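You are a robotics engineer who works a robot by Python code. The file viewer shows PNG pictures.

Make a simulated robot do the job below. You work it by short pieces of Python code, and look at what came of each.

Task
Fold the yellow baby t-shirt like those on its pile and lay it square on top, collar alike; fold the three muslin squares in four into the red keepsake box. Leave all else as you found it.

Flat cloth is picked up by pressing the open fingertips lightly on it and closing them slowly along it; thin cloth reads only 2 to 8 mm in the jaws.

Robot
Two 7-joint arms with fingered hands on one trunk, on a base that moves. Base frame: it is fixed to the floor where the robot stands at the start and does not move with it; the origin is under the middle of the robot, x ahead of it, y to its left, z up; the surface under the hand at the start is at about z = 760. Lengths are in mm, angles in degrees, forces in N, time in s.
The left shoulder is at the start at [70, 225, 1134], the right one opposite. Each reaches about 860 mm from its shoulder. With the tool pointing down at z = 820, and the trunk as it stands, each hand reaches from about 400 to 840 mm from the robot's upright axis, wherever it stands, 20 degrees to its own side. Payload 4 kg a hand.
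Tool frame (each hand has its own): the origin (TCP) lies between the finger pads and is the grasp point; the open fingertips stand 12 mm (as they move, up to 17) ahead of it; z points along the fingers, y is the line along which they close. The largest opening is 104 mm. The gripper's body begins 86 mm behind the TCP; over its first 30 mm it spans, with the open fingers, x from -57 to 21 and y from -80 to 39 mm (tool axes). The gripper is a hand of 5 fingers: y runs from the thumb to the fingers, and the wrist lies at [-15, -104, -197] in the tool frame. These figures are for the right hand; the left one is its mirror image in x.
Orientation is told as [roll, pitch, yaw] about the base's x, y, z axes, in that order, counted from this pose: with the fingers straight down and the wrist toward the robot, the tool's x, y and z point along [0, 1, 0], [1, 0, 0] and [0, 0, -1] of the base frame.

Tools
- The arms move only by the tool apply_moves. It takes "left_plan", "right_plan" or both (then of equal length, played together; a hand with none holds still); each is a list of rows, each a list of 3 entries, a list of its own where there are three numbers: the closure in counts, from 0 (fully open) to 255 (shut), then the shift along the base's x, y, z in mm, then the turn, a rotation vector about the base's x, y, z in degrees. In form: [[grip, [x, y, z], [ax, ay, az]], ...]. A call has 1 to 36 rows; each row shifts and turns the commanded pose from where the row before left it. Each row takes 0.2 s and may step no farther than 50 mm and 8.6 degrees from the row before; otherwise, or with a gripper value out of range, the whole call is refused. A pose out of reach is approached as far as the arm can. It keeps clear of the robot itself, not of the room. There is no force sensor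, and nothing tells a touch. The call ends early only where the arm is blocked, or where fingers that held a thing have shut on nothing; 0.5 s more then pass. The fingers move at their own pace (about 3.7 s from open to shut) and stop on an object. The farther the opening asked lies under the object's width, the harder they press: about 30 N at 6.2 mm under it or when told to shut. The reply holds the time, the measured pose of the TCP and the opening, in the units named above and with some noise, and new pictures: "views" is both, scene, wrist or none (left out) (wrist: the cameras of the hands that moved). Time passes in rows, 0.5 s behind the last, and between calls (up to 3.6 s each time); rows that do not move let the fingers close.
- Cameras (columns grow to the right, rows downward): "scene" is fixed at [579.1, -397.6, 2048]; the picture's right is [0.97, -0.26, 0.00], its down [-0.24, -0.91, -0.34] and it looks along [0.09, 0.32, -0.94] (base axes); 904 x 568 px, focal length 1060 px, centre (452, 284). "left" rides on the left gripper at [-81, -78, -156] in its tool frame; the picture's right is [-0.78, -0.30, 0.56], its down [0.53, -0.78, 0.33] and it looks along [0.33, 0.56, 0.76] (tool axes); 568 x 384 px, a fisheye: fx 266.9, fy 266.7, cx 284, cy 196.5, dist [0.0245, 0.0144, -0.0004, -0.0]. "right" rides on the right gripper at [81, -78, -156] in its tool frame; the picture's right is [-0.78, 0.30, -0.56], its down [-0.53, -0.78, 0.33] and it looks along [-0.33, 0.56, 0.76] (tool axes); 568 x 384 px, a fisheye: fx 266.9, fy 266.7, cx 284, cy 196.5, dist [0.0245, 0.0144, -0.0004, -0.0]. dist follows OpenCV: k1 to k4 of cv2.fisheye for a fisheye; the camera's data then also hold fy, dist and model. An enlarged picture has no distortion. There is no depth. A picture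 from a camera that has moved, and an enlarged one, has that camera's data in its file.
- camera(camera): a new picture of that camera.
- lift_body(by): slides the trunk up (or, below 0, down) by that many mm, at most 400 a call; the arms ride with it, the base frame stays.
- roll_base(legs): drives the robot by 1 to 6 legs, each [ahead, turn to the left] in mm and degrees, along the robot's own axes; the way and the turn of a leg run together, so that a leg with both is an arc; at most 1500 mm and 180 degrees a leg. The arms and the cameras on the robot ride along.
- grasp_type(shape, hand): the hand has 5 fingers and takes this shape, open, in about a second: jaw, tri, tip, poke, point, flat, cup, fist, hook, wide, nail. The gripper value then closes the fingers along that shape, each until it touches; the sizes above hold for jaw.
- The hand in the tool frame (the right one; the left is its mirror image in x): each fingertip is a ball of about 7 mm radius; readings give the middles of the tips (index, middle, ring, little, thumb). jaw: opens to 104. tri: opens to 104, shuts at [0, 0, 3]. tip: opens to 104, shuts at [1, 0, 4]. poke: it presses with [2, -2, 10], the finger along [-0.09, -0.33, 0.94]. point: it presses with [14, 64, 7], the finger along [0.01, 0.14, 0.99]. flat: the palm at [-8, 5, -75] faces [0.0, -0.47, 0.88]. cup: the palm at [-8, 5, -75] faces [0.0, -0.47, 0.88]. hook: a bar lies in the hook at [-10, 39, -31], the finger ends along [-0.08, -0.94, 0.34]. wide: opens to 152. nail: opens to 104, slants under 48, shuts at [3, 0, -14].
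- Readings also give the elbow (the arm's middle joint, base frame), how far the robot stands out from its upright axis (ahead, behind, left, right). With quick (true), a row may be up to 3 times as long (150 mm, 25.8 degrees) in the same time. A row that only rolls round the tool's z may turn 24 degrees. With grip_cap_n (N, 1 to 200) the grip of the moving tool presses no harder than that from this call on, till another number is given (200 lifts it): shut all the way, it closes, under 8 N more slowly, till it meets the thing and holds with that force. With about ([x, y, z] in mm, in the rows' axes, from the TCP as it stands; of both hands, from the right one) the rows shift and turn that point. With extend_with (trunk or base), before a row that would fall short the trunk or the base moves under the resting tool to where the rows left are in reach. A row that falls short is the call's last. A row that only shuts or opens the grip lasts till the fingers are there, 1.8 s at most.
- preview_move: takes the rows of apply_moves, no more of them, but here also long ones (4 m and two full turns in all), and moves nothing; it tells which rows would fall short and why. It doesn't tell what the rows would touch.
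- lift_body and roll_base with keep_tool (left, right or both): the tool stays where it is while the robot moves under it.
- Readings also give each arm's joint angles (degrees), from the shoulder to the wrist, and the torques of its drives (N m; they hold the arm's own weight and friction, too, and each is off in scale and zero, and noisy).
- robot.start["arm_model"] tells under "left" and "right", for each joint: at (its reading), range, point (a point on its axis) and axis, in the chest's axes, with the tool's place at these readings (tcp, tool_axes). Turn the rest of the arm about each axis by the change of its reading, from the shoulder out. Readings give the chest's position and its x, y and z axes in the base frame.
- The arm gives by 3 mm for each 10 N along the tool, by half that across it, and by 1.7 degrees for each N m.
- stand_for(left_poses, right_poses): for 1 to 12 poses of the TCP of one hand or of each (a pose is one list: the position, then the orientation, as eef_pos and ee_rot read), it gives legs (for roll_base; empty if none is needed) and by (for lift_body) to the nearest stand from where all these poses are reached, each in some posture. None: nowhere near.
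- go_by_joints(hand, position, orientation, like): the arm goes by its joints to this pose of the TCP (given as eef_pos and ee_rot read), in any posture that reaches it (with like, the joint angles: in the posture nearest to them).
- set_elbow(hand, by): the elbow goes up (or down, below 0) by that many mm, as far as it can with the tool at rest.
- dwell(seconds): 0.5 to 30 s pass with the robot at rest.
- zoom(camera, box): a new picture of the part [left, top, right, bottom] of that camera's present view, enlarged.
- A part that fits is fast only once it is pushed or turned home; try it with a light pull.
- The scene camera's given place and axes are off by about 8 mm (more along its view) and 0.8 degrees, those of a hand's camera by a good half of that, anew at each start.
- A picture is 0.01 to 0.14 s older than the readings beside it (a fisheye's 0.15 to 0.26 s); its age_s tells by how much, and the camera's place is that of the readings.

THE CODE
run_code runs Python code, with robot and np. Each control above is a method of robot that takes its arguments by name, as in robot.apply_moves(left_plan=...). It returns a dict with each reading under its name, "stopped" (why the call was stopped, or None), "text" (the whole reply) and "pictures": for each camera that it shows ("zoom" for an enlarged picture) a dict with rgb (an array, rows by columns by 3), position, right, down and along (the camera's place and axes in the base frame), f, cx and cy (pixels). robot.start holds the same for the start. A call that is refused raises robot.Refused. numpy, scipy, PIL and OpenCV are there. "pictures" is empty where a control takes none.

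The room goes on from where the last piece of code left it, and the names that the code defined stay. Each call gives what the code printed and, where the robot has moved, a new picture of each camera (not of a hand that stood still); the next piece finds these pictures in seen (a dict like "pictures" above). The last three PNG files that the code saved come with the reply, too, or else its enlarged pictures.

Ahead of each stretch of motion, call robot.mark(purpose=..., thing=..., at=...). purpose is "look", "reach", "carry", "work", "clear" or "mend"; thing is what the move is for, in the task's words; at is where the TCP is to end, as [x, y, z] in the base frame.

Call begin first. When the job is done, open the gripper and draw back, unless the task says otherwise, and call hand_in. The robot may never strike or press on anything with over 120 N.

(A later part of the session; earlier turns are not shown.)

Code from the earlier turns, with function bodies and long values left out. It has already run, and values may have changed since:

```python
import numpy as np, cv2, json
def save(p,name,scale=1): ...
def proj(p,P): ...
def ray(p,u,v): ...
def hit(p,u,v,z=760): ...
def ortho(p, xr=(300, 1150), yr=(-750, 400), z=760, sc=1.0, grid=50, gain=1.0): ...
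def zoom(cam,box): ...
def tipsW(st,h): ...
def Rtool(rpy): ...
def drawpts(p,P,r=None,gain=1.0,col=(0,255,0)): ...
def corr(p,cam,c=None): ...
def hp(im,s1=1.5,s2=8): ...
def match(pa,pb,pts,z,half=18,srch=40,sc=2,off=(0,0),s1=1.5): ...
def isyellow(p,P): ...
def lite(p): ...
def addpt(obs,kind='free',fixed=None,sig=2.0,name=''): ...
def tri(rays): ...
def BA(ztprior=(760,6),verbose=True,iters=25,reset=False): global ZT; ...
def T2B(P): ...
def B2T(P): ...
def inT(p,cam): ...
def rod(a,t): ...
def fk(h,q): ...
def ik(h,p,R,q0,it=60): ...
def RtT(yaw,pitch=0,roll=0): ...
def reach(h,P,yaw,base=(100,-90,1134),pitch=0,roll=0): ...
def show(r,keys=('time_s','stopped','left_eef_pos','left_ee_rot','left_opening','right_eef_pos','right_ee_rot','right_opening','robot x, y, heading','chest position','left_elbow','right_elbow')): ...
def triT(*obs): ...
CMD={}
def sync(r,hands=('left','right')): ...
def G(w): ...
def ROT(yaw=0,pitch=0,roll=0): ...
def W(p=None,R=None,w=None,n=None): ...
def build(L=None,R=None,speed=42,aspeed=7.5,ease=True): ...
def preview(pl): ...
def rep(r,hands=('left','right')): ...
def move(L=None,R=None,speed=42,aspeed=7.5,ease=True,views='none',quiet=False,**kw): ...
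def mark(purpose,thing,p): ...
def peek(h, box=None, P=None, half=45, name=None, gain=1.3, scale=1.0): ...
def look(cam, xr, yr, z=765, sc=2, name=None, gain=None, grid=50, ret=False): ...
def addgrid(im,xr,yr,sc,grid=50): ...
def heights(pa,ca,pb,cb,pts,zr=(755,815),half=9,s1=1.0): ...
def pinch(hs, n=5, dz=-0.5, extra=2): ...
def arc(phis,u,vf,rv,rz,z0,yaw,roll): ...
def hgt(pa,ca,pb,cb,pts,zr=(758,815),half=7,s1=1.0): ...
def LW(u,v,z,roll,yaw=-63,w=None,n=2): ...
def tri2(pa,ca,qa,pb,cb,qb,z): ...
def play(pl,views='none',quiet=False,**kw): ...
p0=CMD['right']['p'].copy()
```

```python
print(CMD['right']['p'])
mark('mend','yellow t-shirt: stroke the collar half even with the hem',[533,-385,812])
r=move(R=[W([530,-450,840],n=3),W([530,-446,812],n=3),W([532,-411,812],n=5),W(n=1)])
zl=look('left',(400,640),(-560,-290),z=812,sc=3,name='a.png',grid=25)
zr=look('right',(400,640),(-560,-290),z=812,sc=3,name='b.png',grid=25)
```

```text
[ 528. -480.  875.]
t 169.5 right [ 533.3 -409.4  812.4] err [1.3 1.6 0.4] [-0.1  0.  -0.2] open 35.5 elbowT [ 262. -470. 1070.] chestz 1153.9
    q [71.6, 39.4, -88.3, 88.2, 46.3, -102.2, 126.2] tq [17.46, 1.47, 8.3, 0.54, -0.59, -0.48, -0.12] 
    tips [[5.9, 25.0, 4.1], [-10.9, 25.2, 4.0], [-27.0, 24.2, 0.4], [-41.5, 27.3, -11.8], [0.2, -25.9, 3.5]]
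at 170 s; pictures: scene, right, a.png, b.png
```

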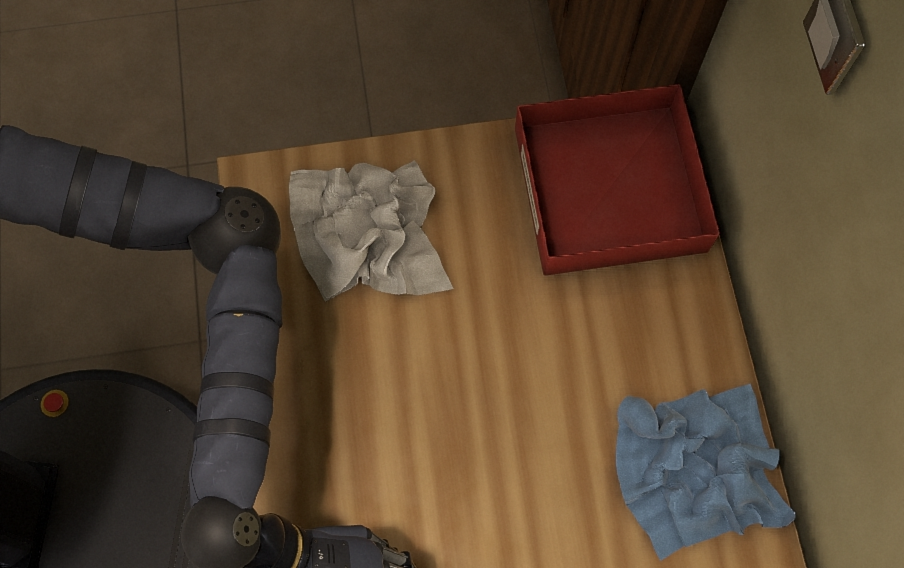

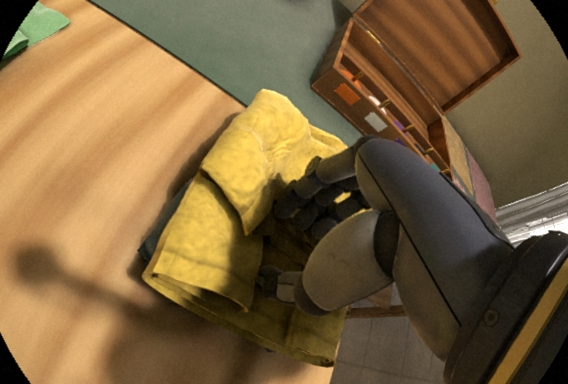

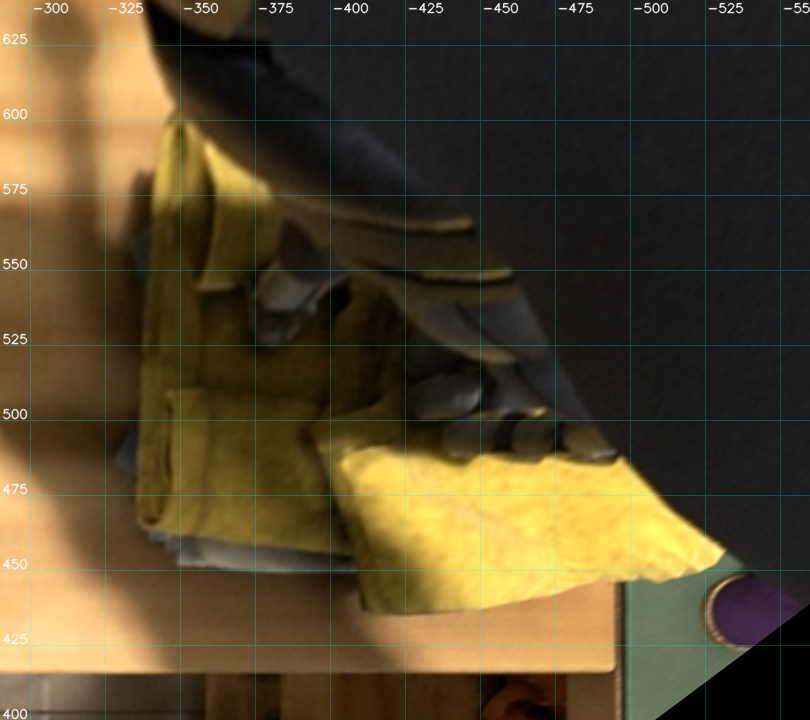

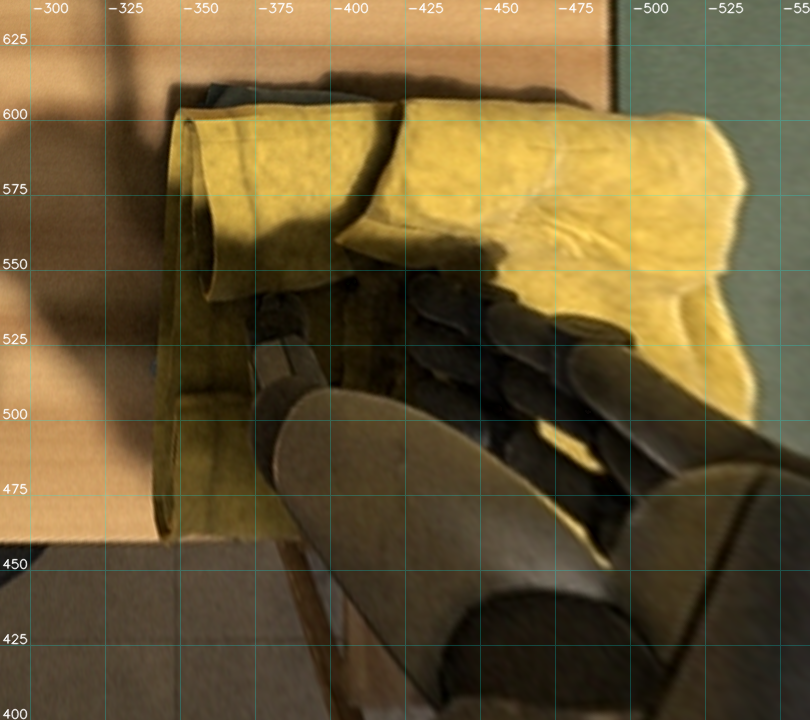

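```python
mark('mend','yellow t-shirt: pinch the collar band to draw it even with the hem',[532,-392,807])
r=move(L=[W([560,-170,870],n=3)],R=[W([532,-411,807],n=3)])
r=pinch({'right':-1},n=7,dz=0)
zr=look('right',(400,640),(-560,-290),z=812,sc=3,name='b.png',grid=25)
peek('right',P=CMD['right']['p'],half=60,name='a.png',gain=2.2); peek('left',P=CMD['right']['p'],half=55,name='c.png',gain=1.9)
```

```text
t 170.8 left [ 559.6 -169.7  870.7] err [-0.4  0.3  0.7] [-0.1  0.1  0.3] open 97.9 elbowT [ 473.  214. 1036.] chestz 1153.7
    q [68.2, 15.7, -83.2, 101.2, 30.5, -83.7, 103.8] tq [15.62, -1.31, 6.09, 2.65, -0.55, 0.13, 0.1] 
    tips [[-5.3, 52.1, 4.7], [11.5, 56.5, 4.9], [27.4, 57.8, -0.3], [43.2, 53.8, -16.8], [-0.2, -57.6, 1.8]]
t 170.8 right [ 533.7 -409.4  808. ] err [1.7 1.6 1. ] [-0.1  0.  -0.2] open 35.5 elbowT [ 263. -469. 1068.] chestz 1153.7
    q [71.3, 39.2, -88.5, 87.7, 46.0, -101.7, 126.2] tq [17.0, 2.0, 7.58, -0.13, -0.47, -0.45, -0.19] 
    tips [[5.9, 25.0, 4.1], [-10.9, 25.2, 4.0], [-27.0, 24.2, 0.4], [-41.5, 27.3, -11.8], [0.2, -25.9, 3.5]]
t 172.7 right [ 534.3 -391.   807.8] err [2.3 1.6 0.8] [-0.1  0.  -0.2] open 0.0 elbowT [ 270. -461. 1064.] chestz 1153.7
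    q [70.9, 37.4, -88.1, 88.4, 46.0, -103.5, 128.0] tq [17.35, 1.71, 8.29, 0.24, -0.38, -0.35, -0.15] 
    tips [[4.9, 2.2, 3.8], [-10.8, 1.9, 4.5], [-27.4, -0.1, 0.7], [-42.2, 3.2, -11.6], [0.6, -7.9, 4.3]]
at 173 s; pictures: scene, right, left, b.png, a.png, c.png
```

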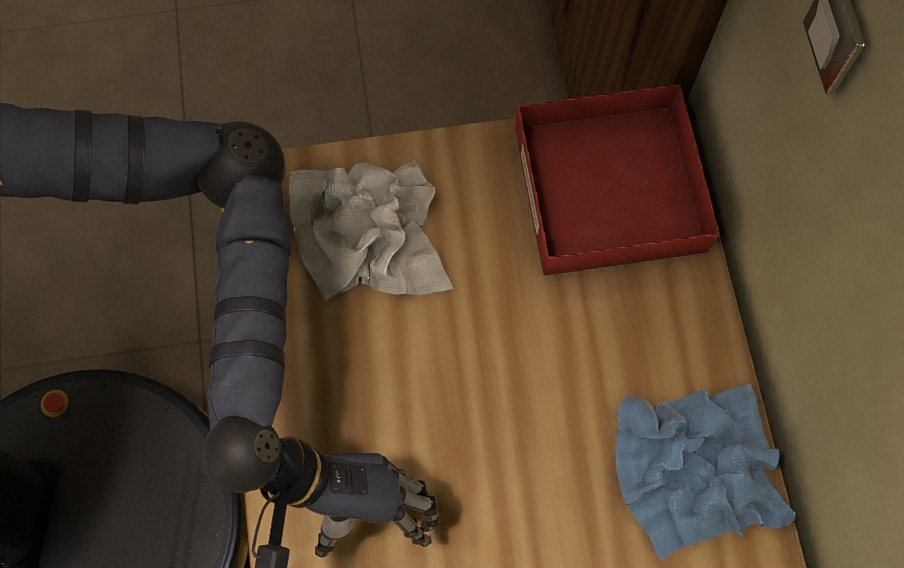

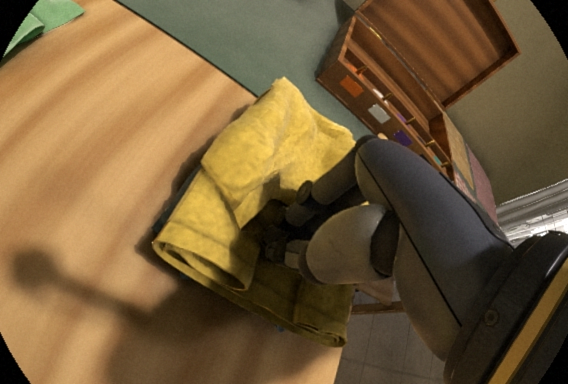

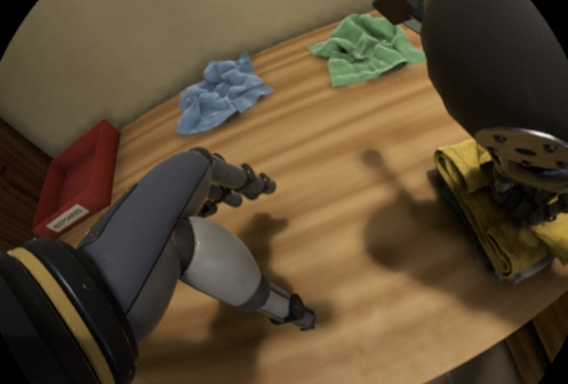

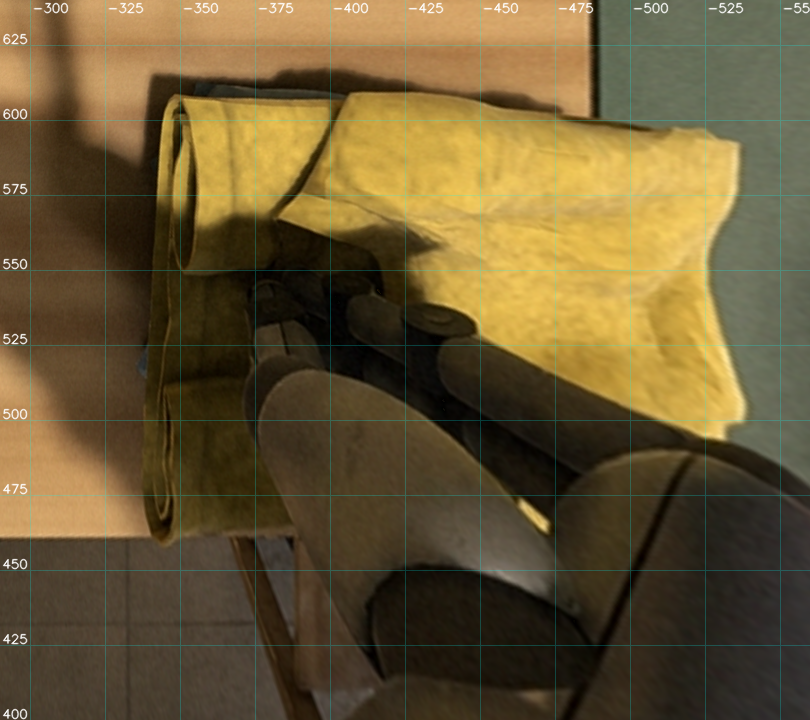

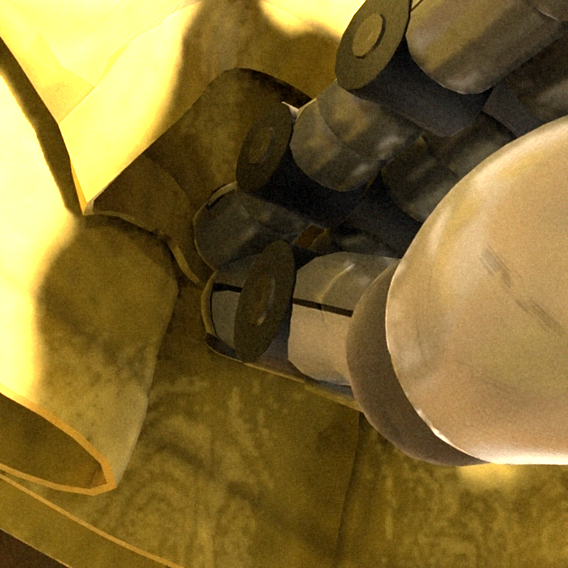

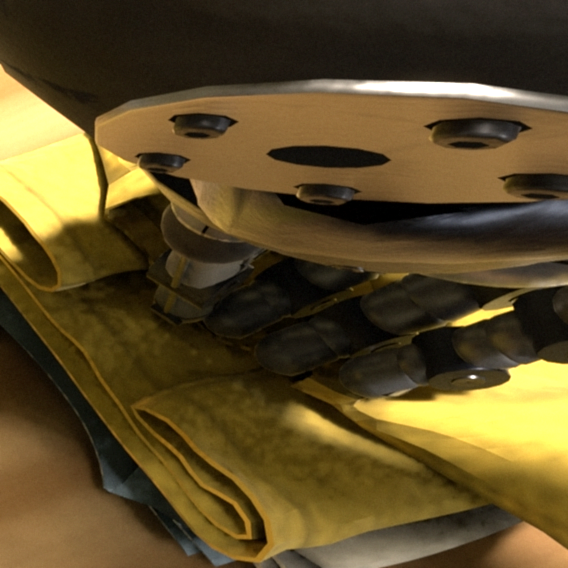

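```python
mark('mend','yellow t-shirt: draw the collar even with the hem',[532,-362,820])
r=move(L=[W([560,-160,870],n=2),W([560,-145,870],n=3),W(n=1)],R=[W([532,-389,820],n=2),W([532,-364,824],n=3),W(n=1)])
zr=look('right',(400,640),(-560,-290),z=812,sc=3,name='b.png',grid=25)
peek('right',P=CMD['right']['p'],half=60,name='a.png',gain=2.2); peek('left',P=CMD['right']['p'],half=55,name='c.png',gain=1.9)
```

```text
t 174.7 left [ 559.8 -144.8  869.5] err [-0.2  0.2 -0.5] [-0.   0.2  0.2] open 97.9 elbowT [ 471.  239. 1034.] chestz 1153.8
    q [67.4, 20.0, -82.7, 105.3, 30.4, -83.7, 103.4] tq [15.83, -1.44, 6.11, 2.23, -0.57, 0.22, 0.1] 
    tips [[-5.3, 52.1, 4.7], [11.5, 56.5, 4.9], [27.4, 57.8, -0.3], [43.2, 53.8, -16.8], [-0.2, -57.6, 1.8]]
t 174.7 right [ 533.6 -362.1  824.6] err [1.6 1.9 0.6] [-0.1  0.  -0.2] open 0.0 elbowT [ 281. -451. 1069.] chestz 1153.8
    q [72.3, 35.0, -87.8, 90.6, 47.8, -107.5, 130.8] tq [17.55, 1.05, 8.39, 0.22, -0.63, -0.55, -0.16] 
    tips [[7.1, 2.6, 4.0], [-12.0, 2.3, 4.0], [-27.3, 4.2, 0.3], [-42.0, 5.8, -12.6], [-1.0, -3.9, 1.8]]
at 175 s; pictures: scene, right, left, b.png, a.png, c.png
```

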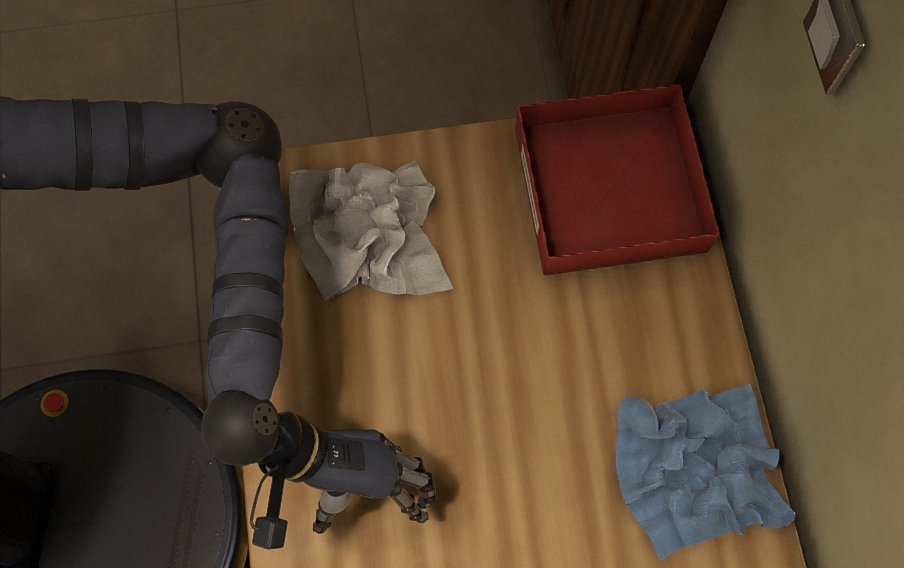

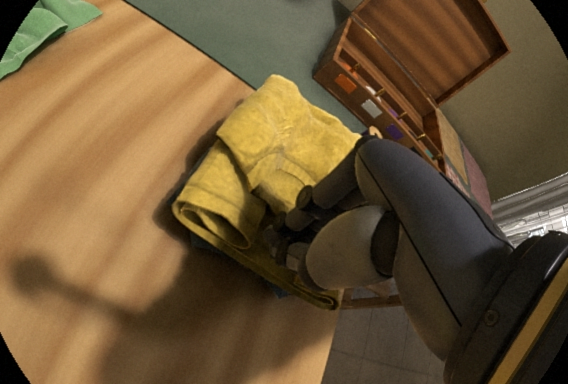

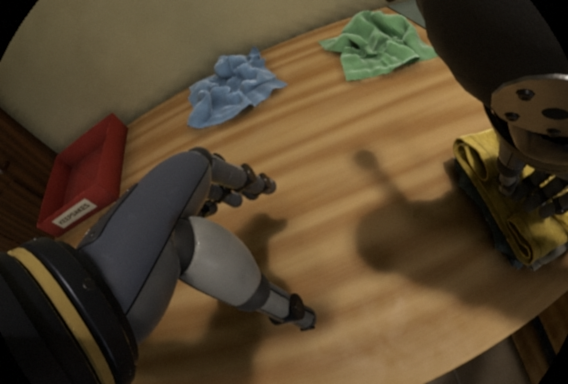

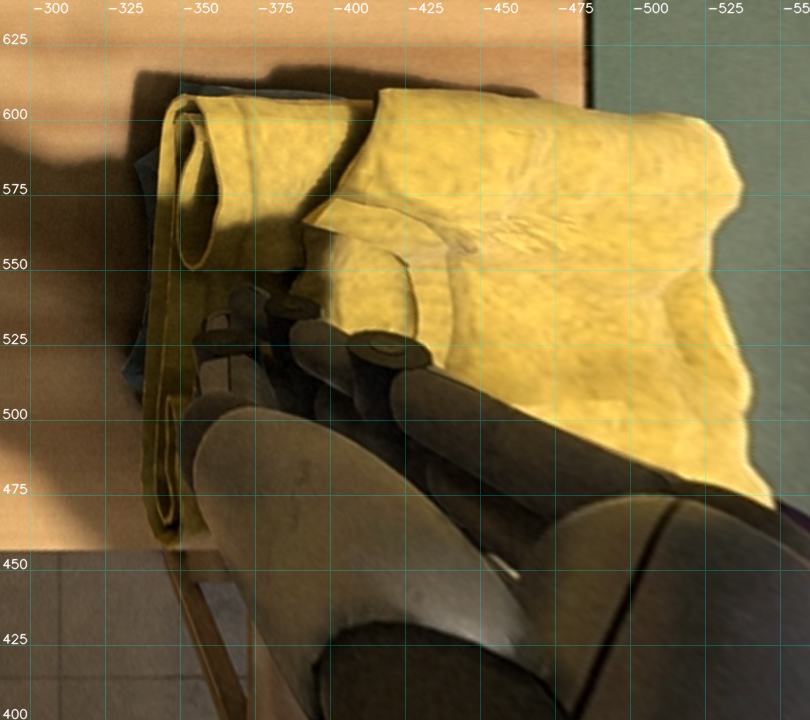

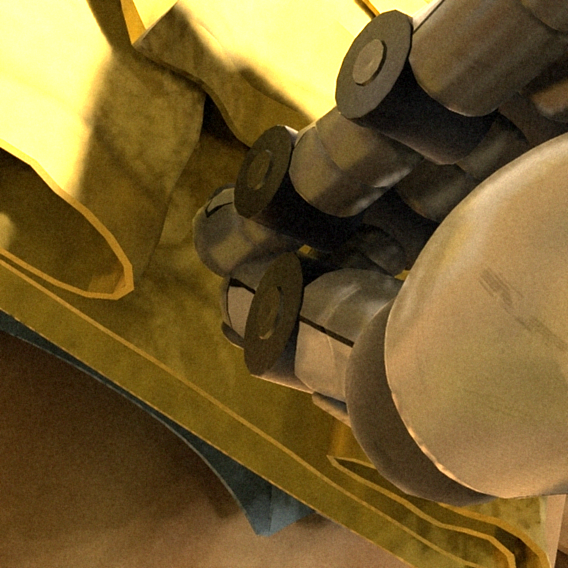

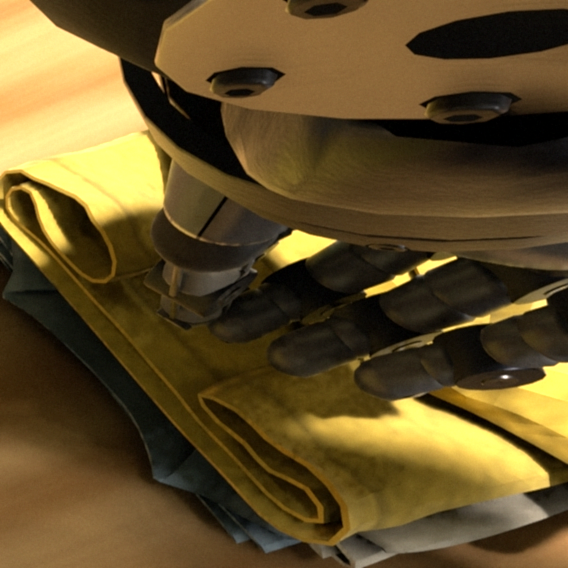

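```python
mark('mend','yellow t-shirt: deeper bite at the collar',[533,-432,807])
r=move(L=[W([560,-160,870],n=3),W([560,-190,870],n=4),W(n=1)],R=[W([532,-380,850],w=46,n=3),W([533,-432,856],n=4),W(n=1)])
zl=look('left',(400,640),(-560,-290),z=818,sc=3,name='a.png',grid=25)
zr=look('right',(400,640),(-560,-290),z=818,sc=3,name='b.png',grid=25)
```

```text
t 176.8 left [ 559.9 -190.   869.8] err [-0.1 -0.  -0.2] [0.1 0.2 0.2] open 97.9 elbowT [ 473.  194. 1037.] chestz 1154.3
    q [68.5, 12.2, -83.4, 97.5, 30.3, -83.5, 103.7] tq [15.74, -1.19, 6.14, 2.72, -0.59, 0.25, 0.14] 
    tips [[-5.3, 52.1, 4.7], [11.5, 56.5, 4.9], [27.4, 57.8, -0.3], [43.2, 53.8, -16.8], [-0.2, -57.6, 1.8]]
t 176.8 right [ 534.3 -430.5  856.2] err [1.3 1.5 0.2] [-0.1  0.  -0.2] open 44.6 elbowT [ 254. -482. 1089.] chestz 1154.3
    q [74.9, 42.5, -85.5, 89.8, 47.8, -104.9, 121.7] tq [16.84, 1.99, 7.99, 0.23, -0.76, -0.43, -0.13] 
    tips [[7.3, 31.3, 3.8], [-10.8, 29.5, 3.7], [-27.9, 31.6, -0.7], [-42.1, 32.9, -11.5], [-0.3, -31.1, 3.3]]
at 177 s; pictures: scene, right, left, a.png, b.png
```

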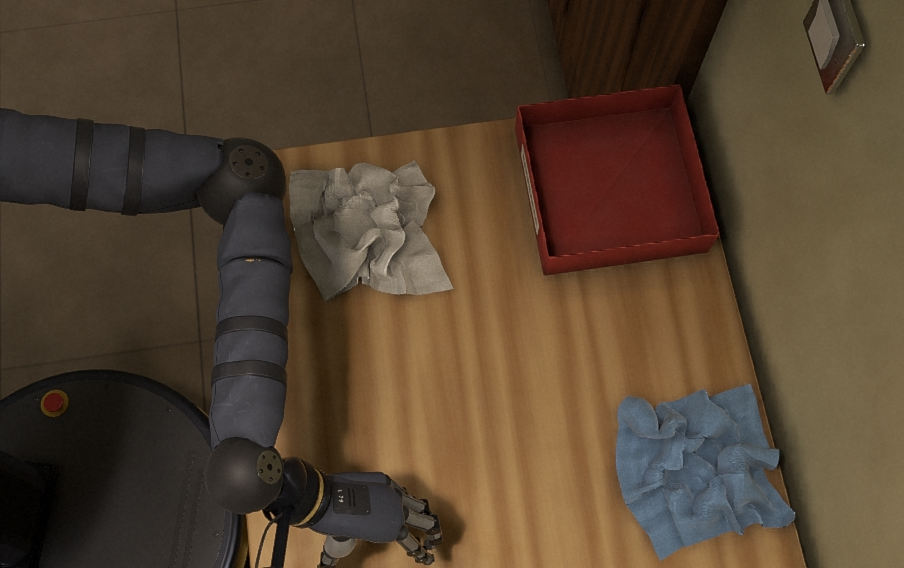

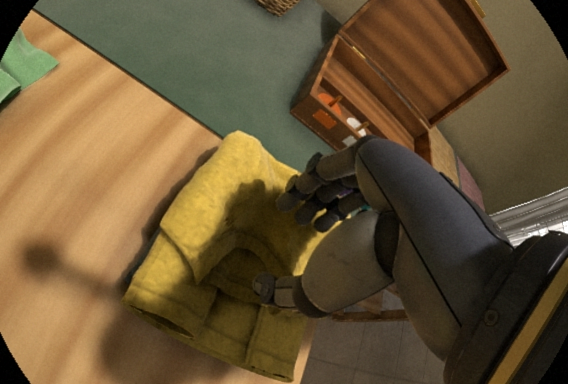

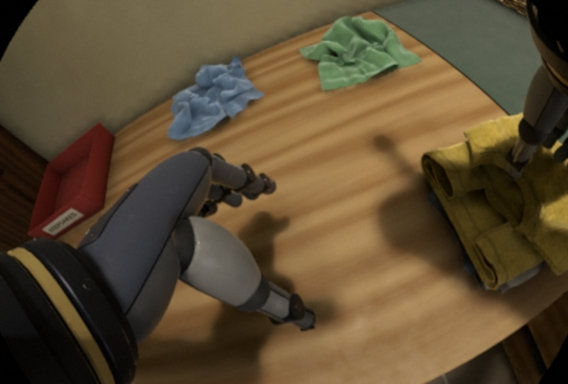

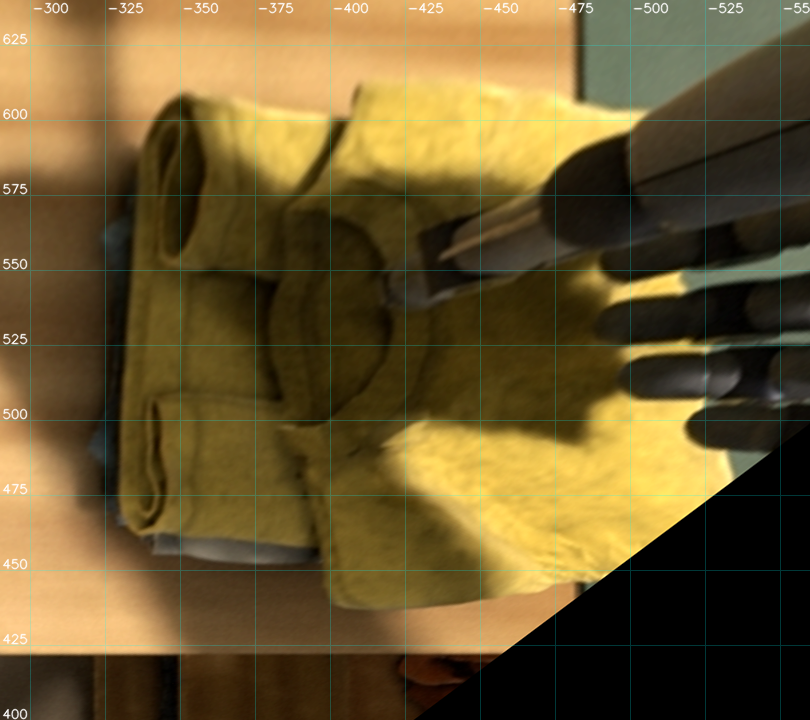

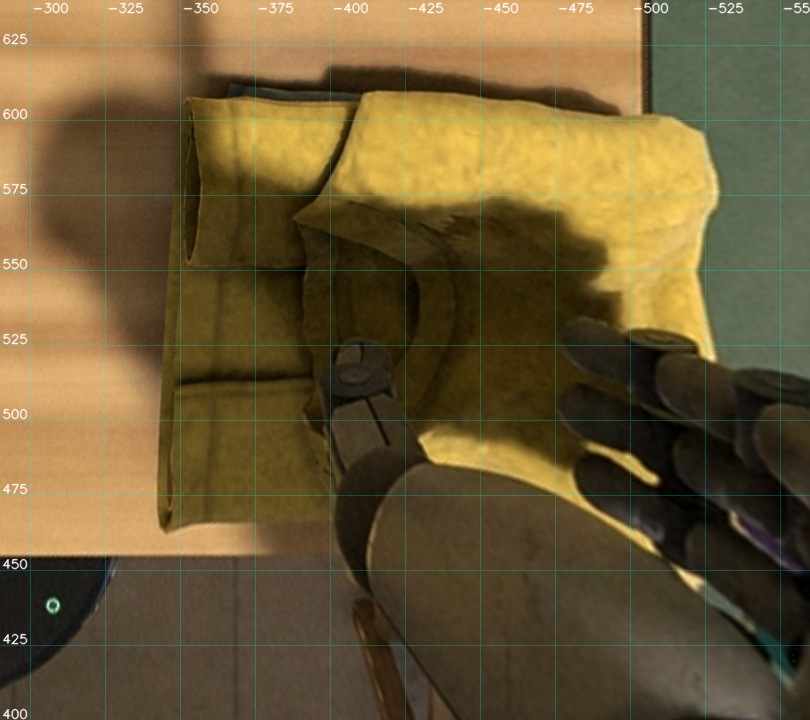

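```python
mark('mend','yellow t-shirt: gather the collar half toward the hem',[533,-410,805])
r=move(R=[W([532,-434,825],n=2),W([532,-434,805.3],n=3)])
r=pinch({'right':-1},n=8,dz=0)
zr=look('right',(400,640),(-560,-290),z=815,sc=3,name='b.png',grid=25)
peek('right',P=CMD['right']['p'],half=60,name='a.png',gain=2.2); peek('left',P=CMD['right']['p'],half=55,name='c.png',gain=1.9)
```

```text
t 178.3 right [ 533.8 -432.9  806.4] err [1.8 1.1 1.1] [-0.2  0.  -0.2] open 44.9 elbowT [ 254. -476. 1070.] chestz 1154.3
    q [71.0, 41.1, -88.2, 86.2, 45.4, -99.4, 123.7] tq [17.09, 1.54, 7.54, -0.31, -0.41, -0.33, -0.13] 
    tips [[6.1, 29.6, 5.2], [-10.8, 29.5, 3.7], [-27.9, 31.6, -0.7], [-42.1, 32.9, -11.5], [-0.3, -31.1, 3.3]]
t 180.4 right [ 533.4 -409.4  806. ] err [1.4 1.  0.7] [-0.1  0.  -0.2] open 0.0 elbowT [ 262. -468. 1065.] chestz 1154.2
    q [70.5, 39.1, -87.7, 87.6, 45.4, -101.8, 126.1] tq [17.26, 2.01, 8.08, 0.14, -0.36, -0.26, -0.16] 
    tips [[5.9, 5.4, 5.1], [-10.7, 5.3, 3.8], [-28.1, 1.3, 0.9], [-42.2, 4.4, -11.5], [0.4, -10.3, 4.0]]
at 181 s; pictures: scene, right, b.png, a.png, c.png
```

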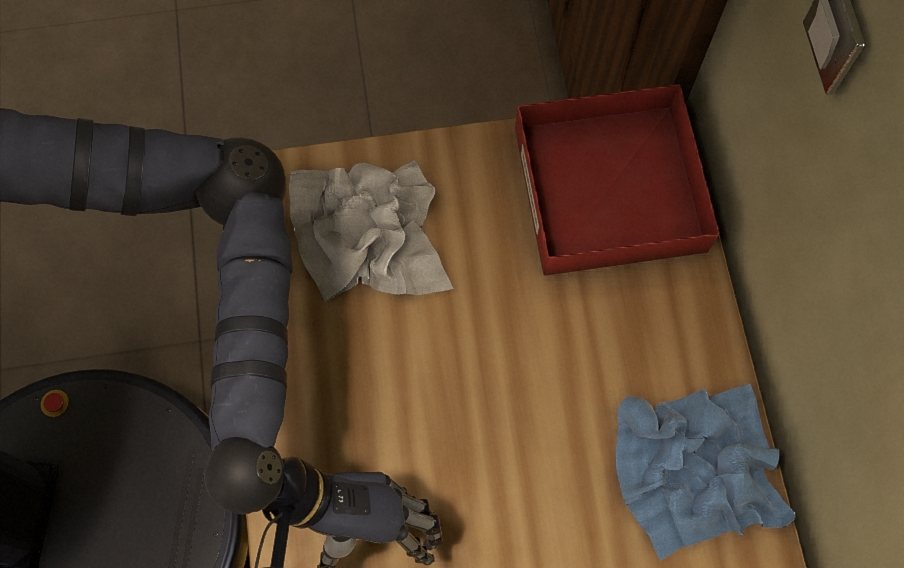

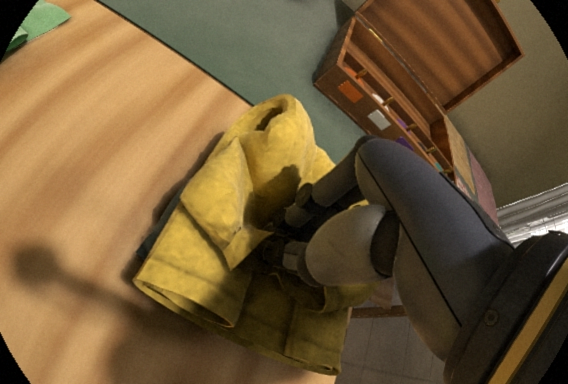

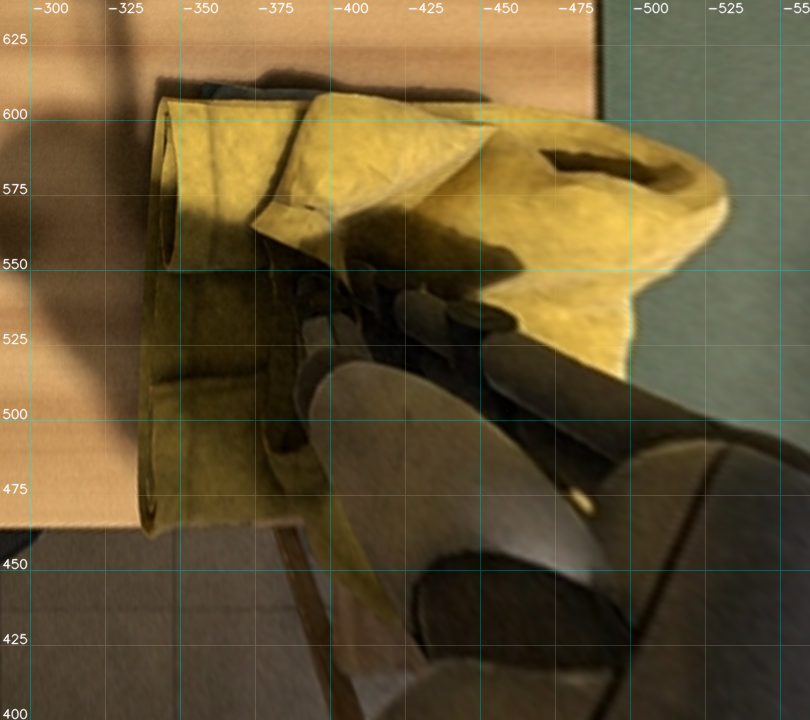

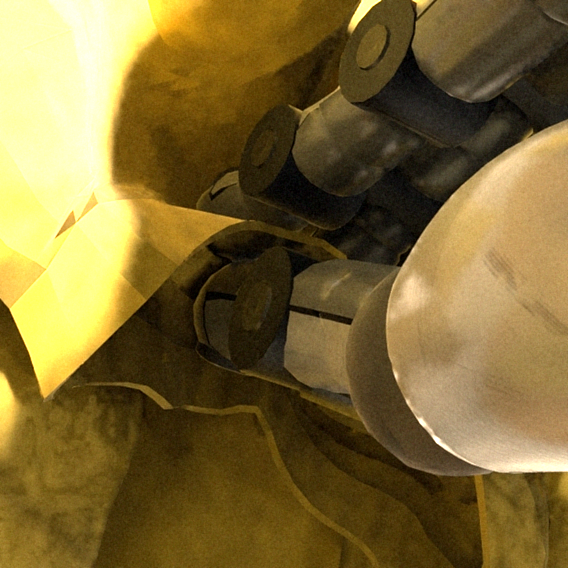

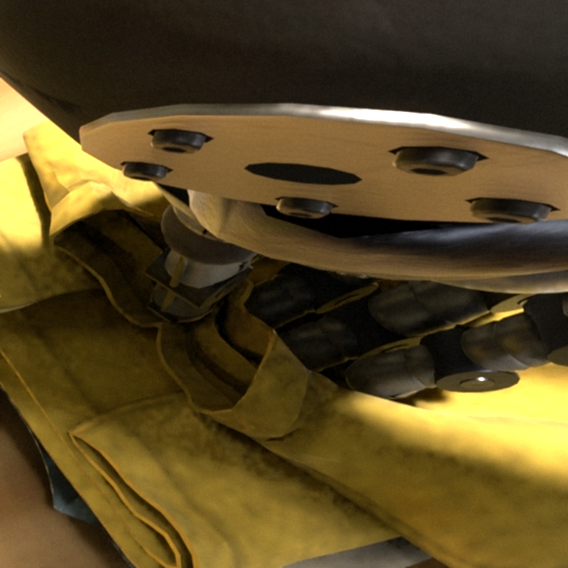

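```python
r=move(R=[W([532,-408,818],n=2),W([532,-393,822],n=3),W(n=1)])
zr=look('right',(400,640),(-560,-290),z=815,sc=3,name='b.png',grid=25)
peek('left',P=CMD['right']['p'],half=65,name='c.png',gain=1.9)
```

```text
t 182.3 right [ 533.7 -391.8  822.4] err [1.7 1.2 0.4] [-0.1  0.  -0.2] open 0.0 elbowT [ 270. -464. 1072.] chestz 1153.7
    q [72.4, 38.0, -88.0, 89.7, 47.2, -104.8, 127.8] tq [17.24, 1.13, 8.43, 0.1, -0.48, -0.45, -0.19] 
    tips [[6.6, 5.1, 5.0], [-11.2, 4.2, 4.3], [-28.4, 0.1, 0.4], [-42.3, 2.5, -12.4], [-0.1, -6.8, 3.5]]
at 183 s; pictures: scene, right, b.png, c.png
```

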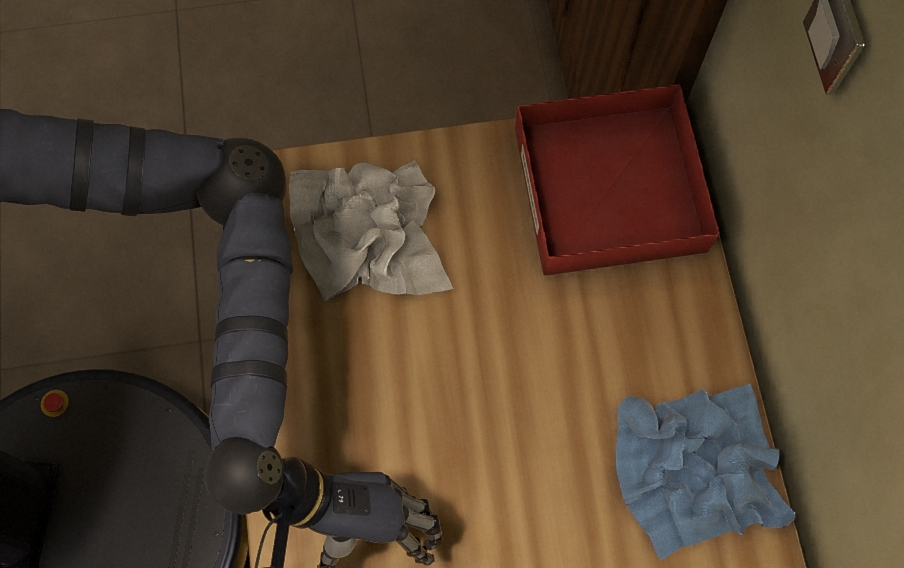

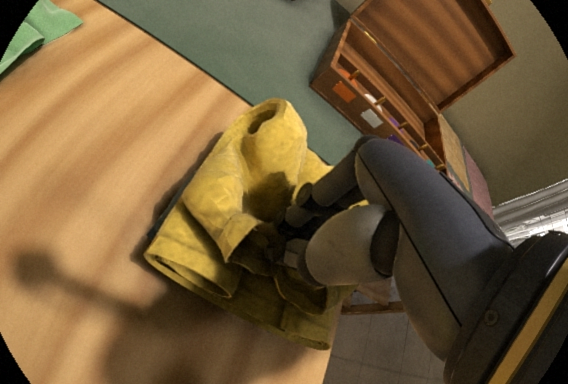

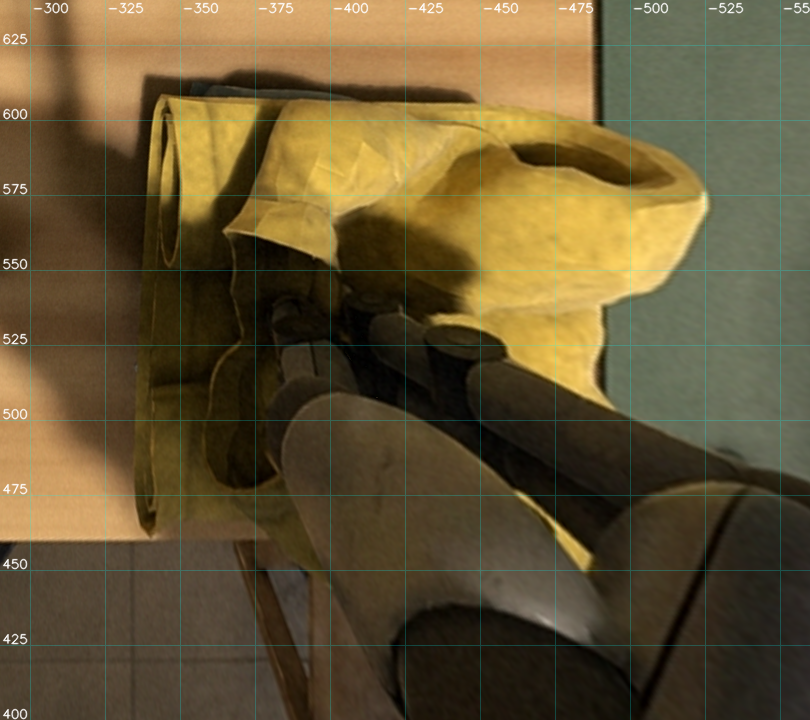

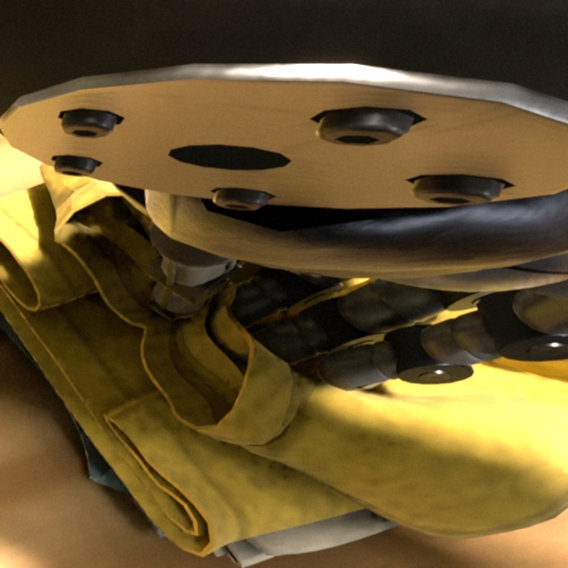

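```python
r=move(R=[W([532,-393,807.5],n=2)],quiet=True)
mark('clear','yellow t-shirt: spread the collar flat and let go',[533,-430,880])
r=move(R=[W([532,-388,807.5],w=44,n=8)],ease=False)
r=move(R=[W([532,-388,835],n=2),W([533,-440,875],n=3),W(n=1)])
zl=look('left',(400,640),(-560,-290),z=818,sc=3,name='a.png',grid=25)
zr=look('right',(400,640),(-560,-290),z=818,sc=3,name='b.png',grid=25)
peek('left',P=[525,-420,815],half=85,name='c.png',gain=1.6)
```

```text
t 190.2 right [ 533.2 -386.9  808.3] err [1.2 1.1 0.8] [-0.1  0.  -0.2] open 26.1 elbowT [ 271. -460. 1064.] chestz 1153.7
    q [70.9, 37.1, -88.2, 88.8, 46.2, -103.9, 128.6] tq [17.14, 1.59, 8.13, 0.35, -0.5, -0.45, -0.17] 
    tips [[6.1, 20.0, 3.7], [-10.7, 18.4, 3.2], [-27.4, 14.6, -0.3], [-42.1, 17.2, -12.1], [0.6, -19.0, 2.3]]
t 191.7 right [ 534.8 -438.4  875.9] err [1.8 1.6 0.9] [ 0.   0.  -0.2] open 42.5 elbowT [ 250. -486. 1100.] chestz 1155.0
    q [77.0, 43.6, -85.4, 90.2, 49.1, -105.6, 120.1] tq [17.5, 1.7, 8.28, 0.11, -0.81, -0.41, -0.07] 
    tips [[6.4, 28.9, 4.1], [-11.2, 29.0, 3.9], [-26.9, 28.7, 0.4], [-41.2, 32.5, -12.0], [0.0, -29.8, 2.7]]
at 192 s; pictures: scene, right, a.png, b.png, c.png
```

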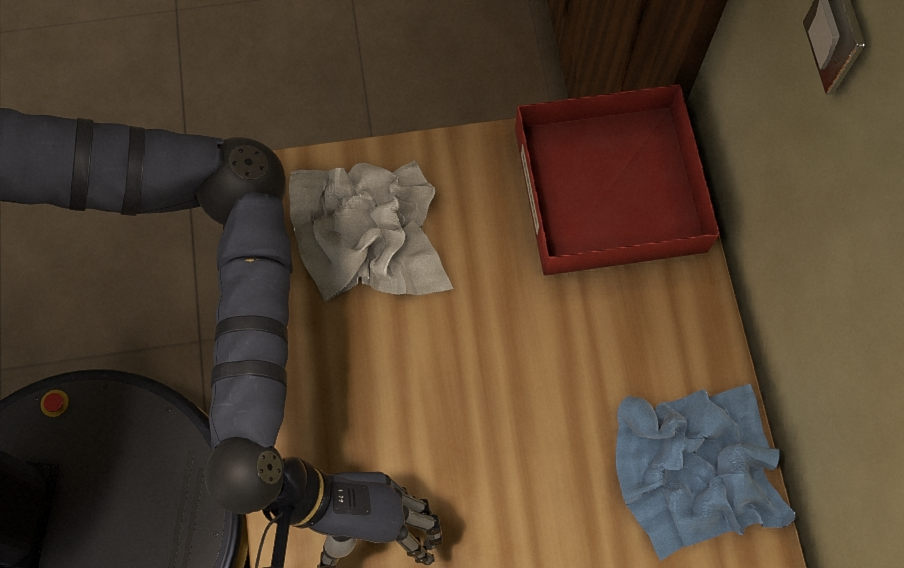

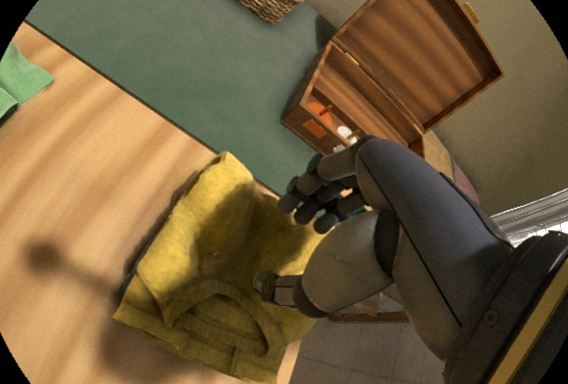

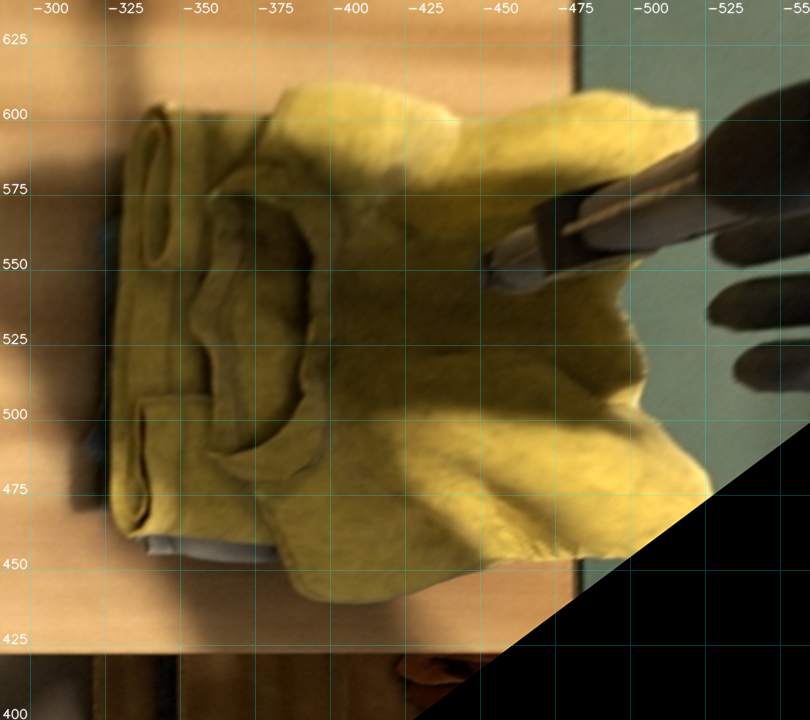

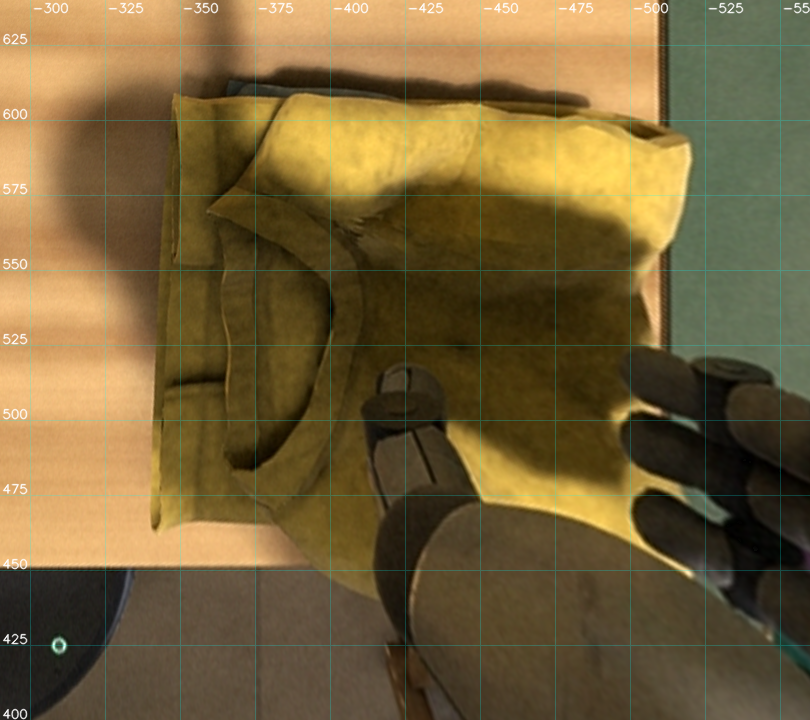

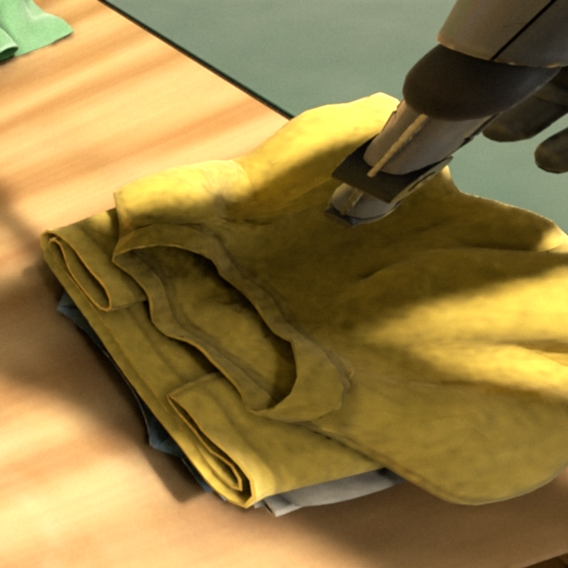

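```python
za=peek('left',P=[525,-440,815],half=85,name='a.png',gain=1.6,scale=1.5)
zb=peek('right',P=[535,-440,815],half=125,name='b.png',gain=1.2,scale=1.5)
for u in (465,485,575,590):
    print(u,[ (v,z,s) for (_,v,z,s) in hgt(za,'left',zb,'right',[(u,v) for v in (-385,-405,-425,-445,-465,-485,-500)],zr=(800,860),half=9)])
```

```text
465 [(-385, 854.5, 0.3), (-405, 836.0, 0.33), (-425, 853.5, 0.33), (-445, 856.0, 1.0), (-465, 838.0, 1.0), (-485, 820.0, 1.0), (-500, 806.5, 1.0)]
485 [(-385, 841.0, 0.26), (-405, 804.0, 0.55), (-425, 834.5, 0.23), (-445, 826.5, 0.32), (-465, 859.0, 1.0), (-485, 841.0, 1.0), (-500, 827.5, 1.0)]
575 [(-385, 830.5, 0.54), (-405, 831.0, 0.58), (-425, 853.5, 0.59), (-445, 858.0, 0.69), (-465, 834.0, 0.65), (-485, 837.5, 0.18), (-500, 853.5, 0.43)]
590 [(-385, 831.5, 0.65), (-405, 853.5, 0.34), (-425, 849.5, 0.68), (-445, 854.5, 0.35), (-465, 834.0, 0.48), (-485, 800.0, 0.68), (-500, 830.5, 0.32)]
at 192 s; pictures: a.png, b.png
```

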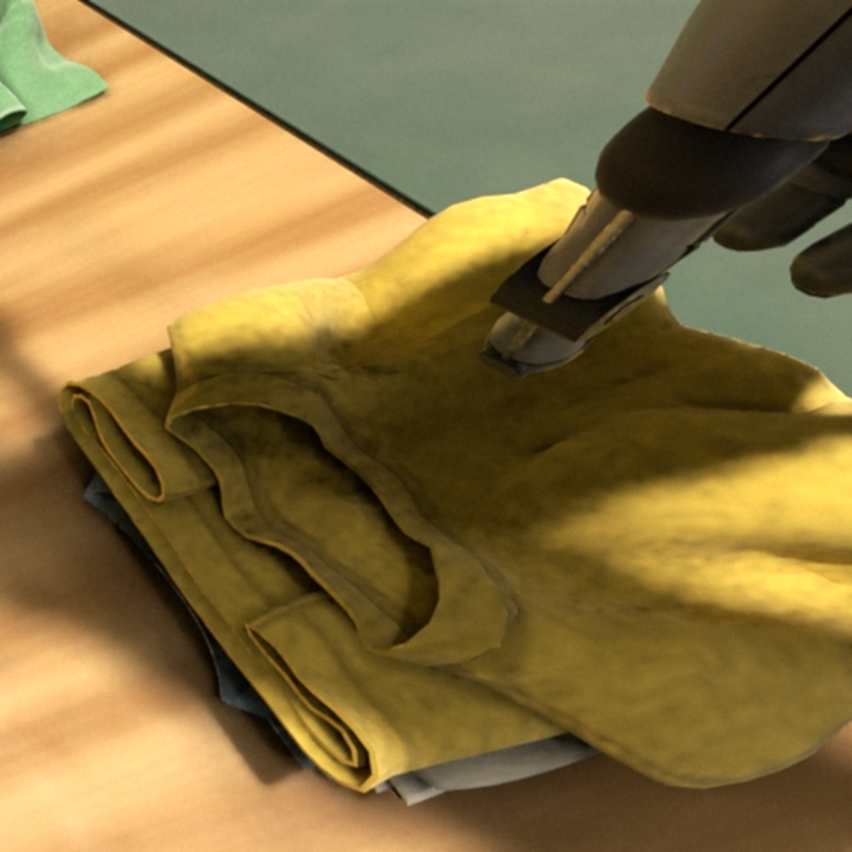

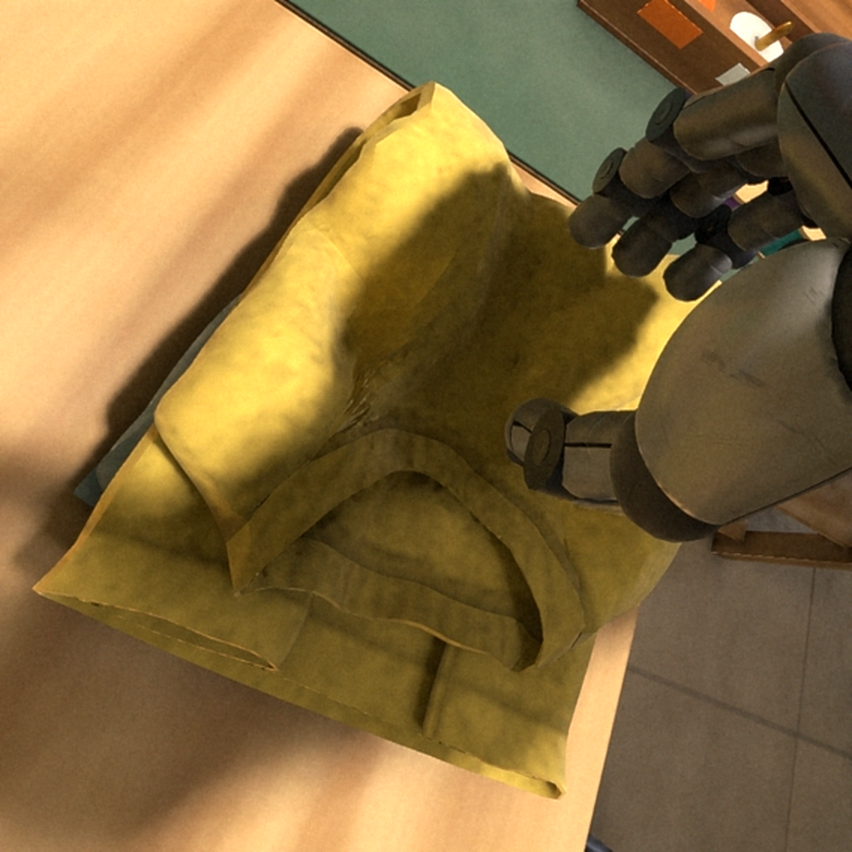

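```python
s=1.5
for n,a,b in [('fold far corner',(560,180),(433,83)),('far shoulder',(170,328),(157,420)),('collar far',(167,428),(237,593)),('collar near',(370,648),(535,668)),('hem far',(62,392),(35,590)),('hem near',(362,793),(558,798)),('bulge',(470,200),(365,140))]:
    print(n,triT(('left',za,np.array(a)/s),('right',zb,np.array(b)/s)))
```

```text
fold far corner (array([ 595.1, -508.6,  828.8]), array([1.8, 1.8]))
far shoulder (array([ 607.6, -385.3,  819.3]), array([1.1, 1.1]))
collar far (array([ 571.2, -358.5,  820.6]), array([1.3, 1.3]))
collar near (array([ 487.2, -363.4,  818.2]), array([4.8, 4.8]))
hem far (array([ 608.4, -346.1,  805.4]), array([0.8, 0.8]))
hem near (array([ 458.5, -338.2,  808.4]), array([1.9, 1.9]))
bulge (array([ 601.3, -477.3,  831.6]), array([1.7, 1.7]))
at 192 s; pictures: none, as the robot has not moved
```

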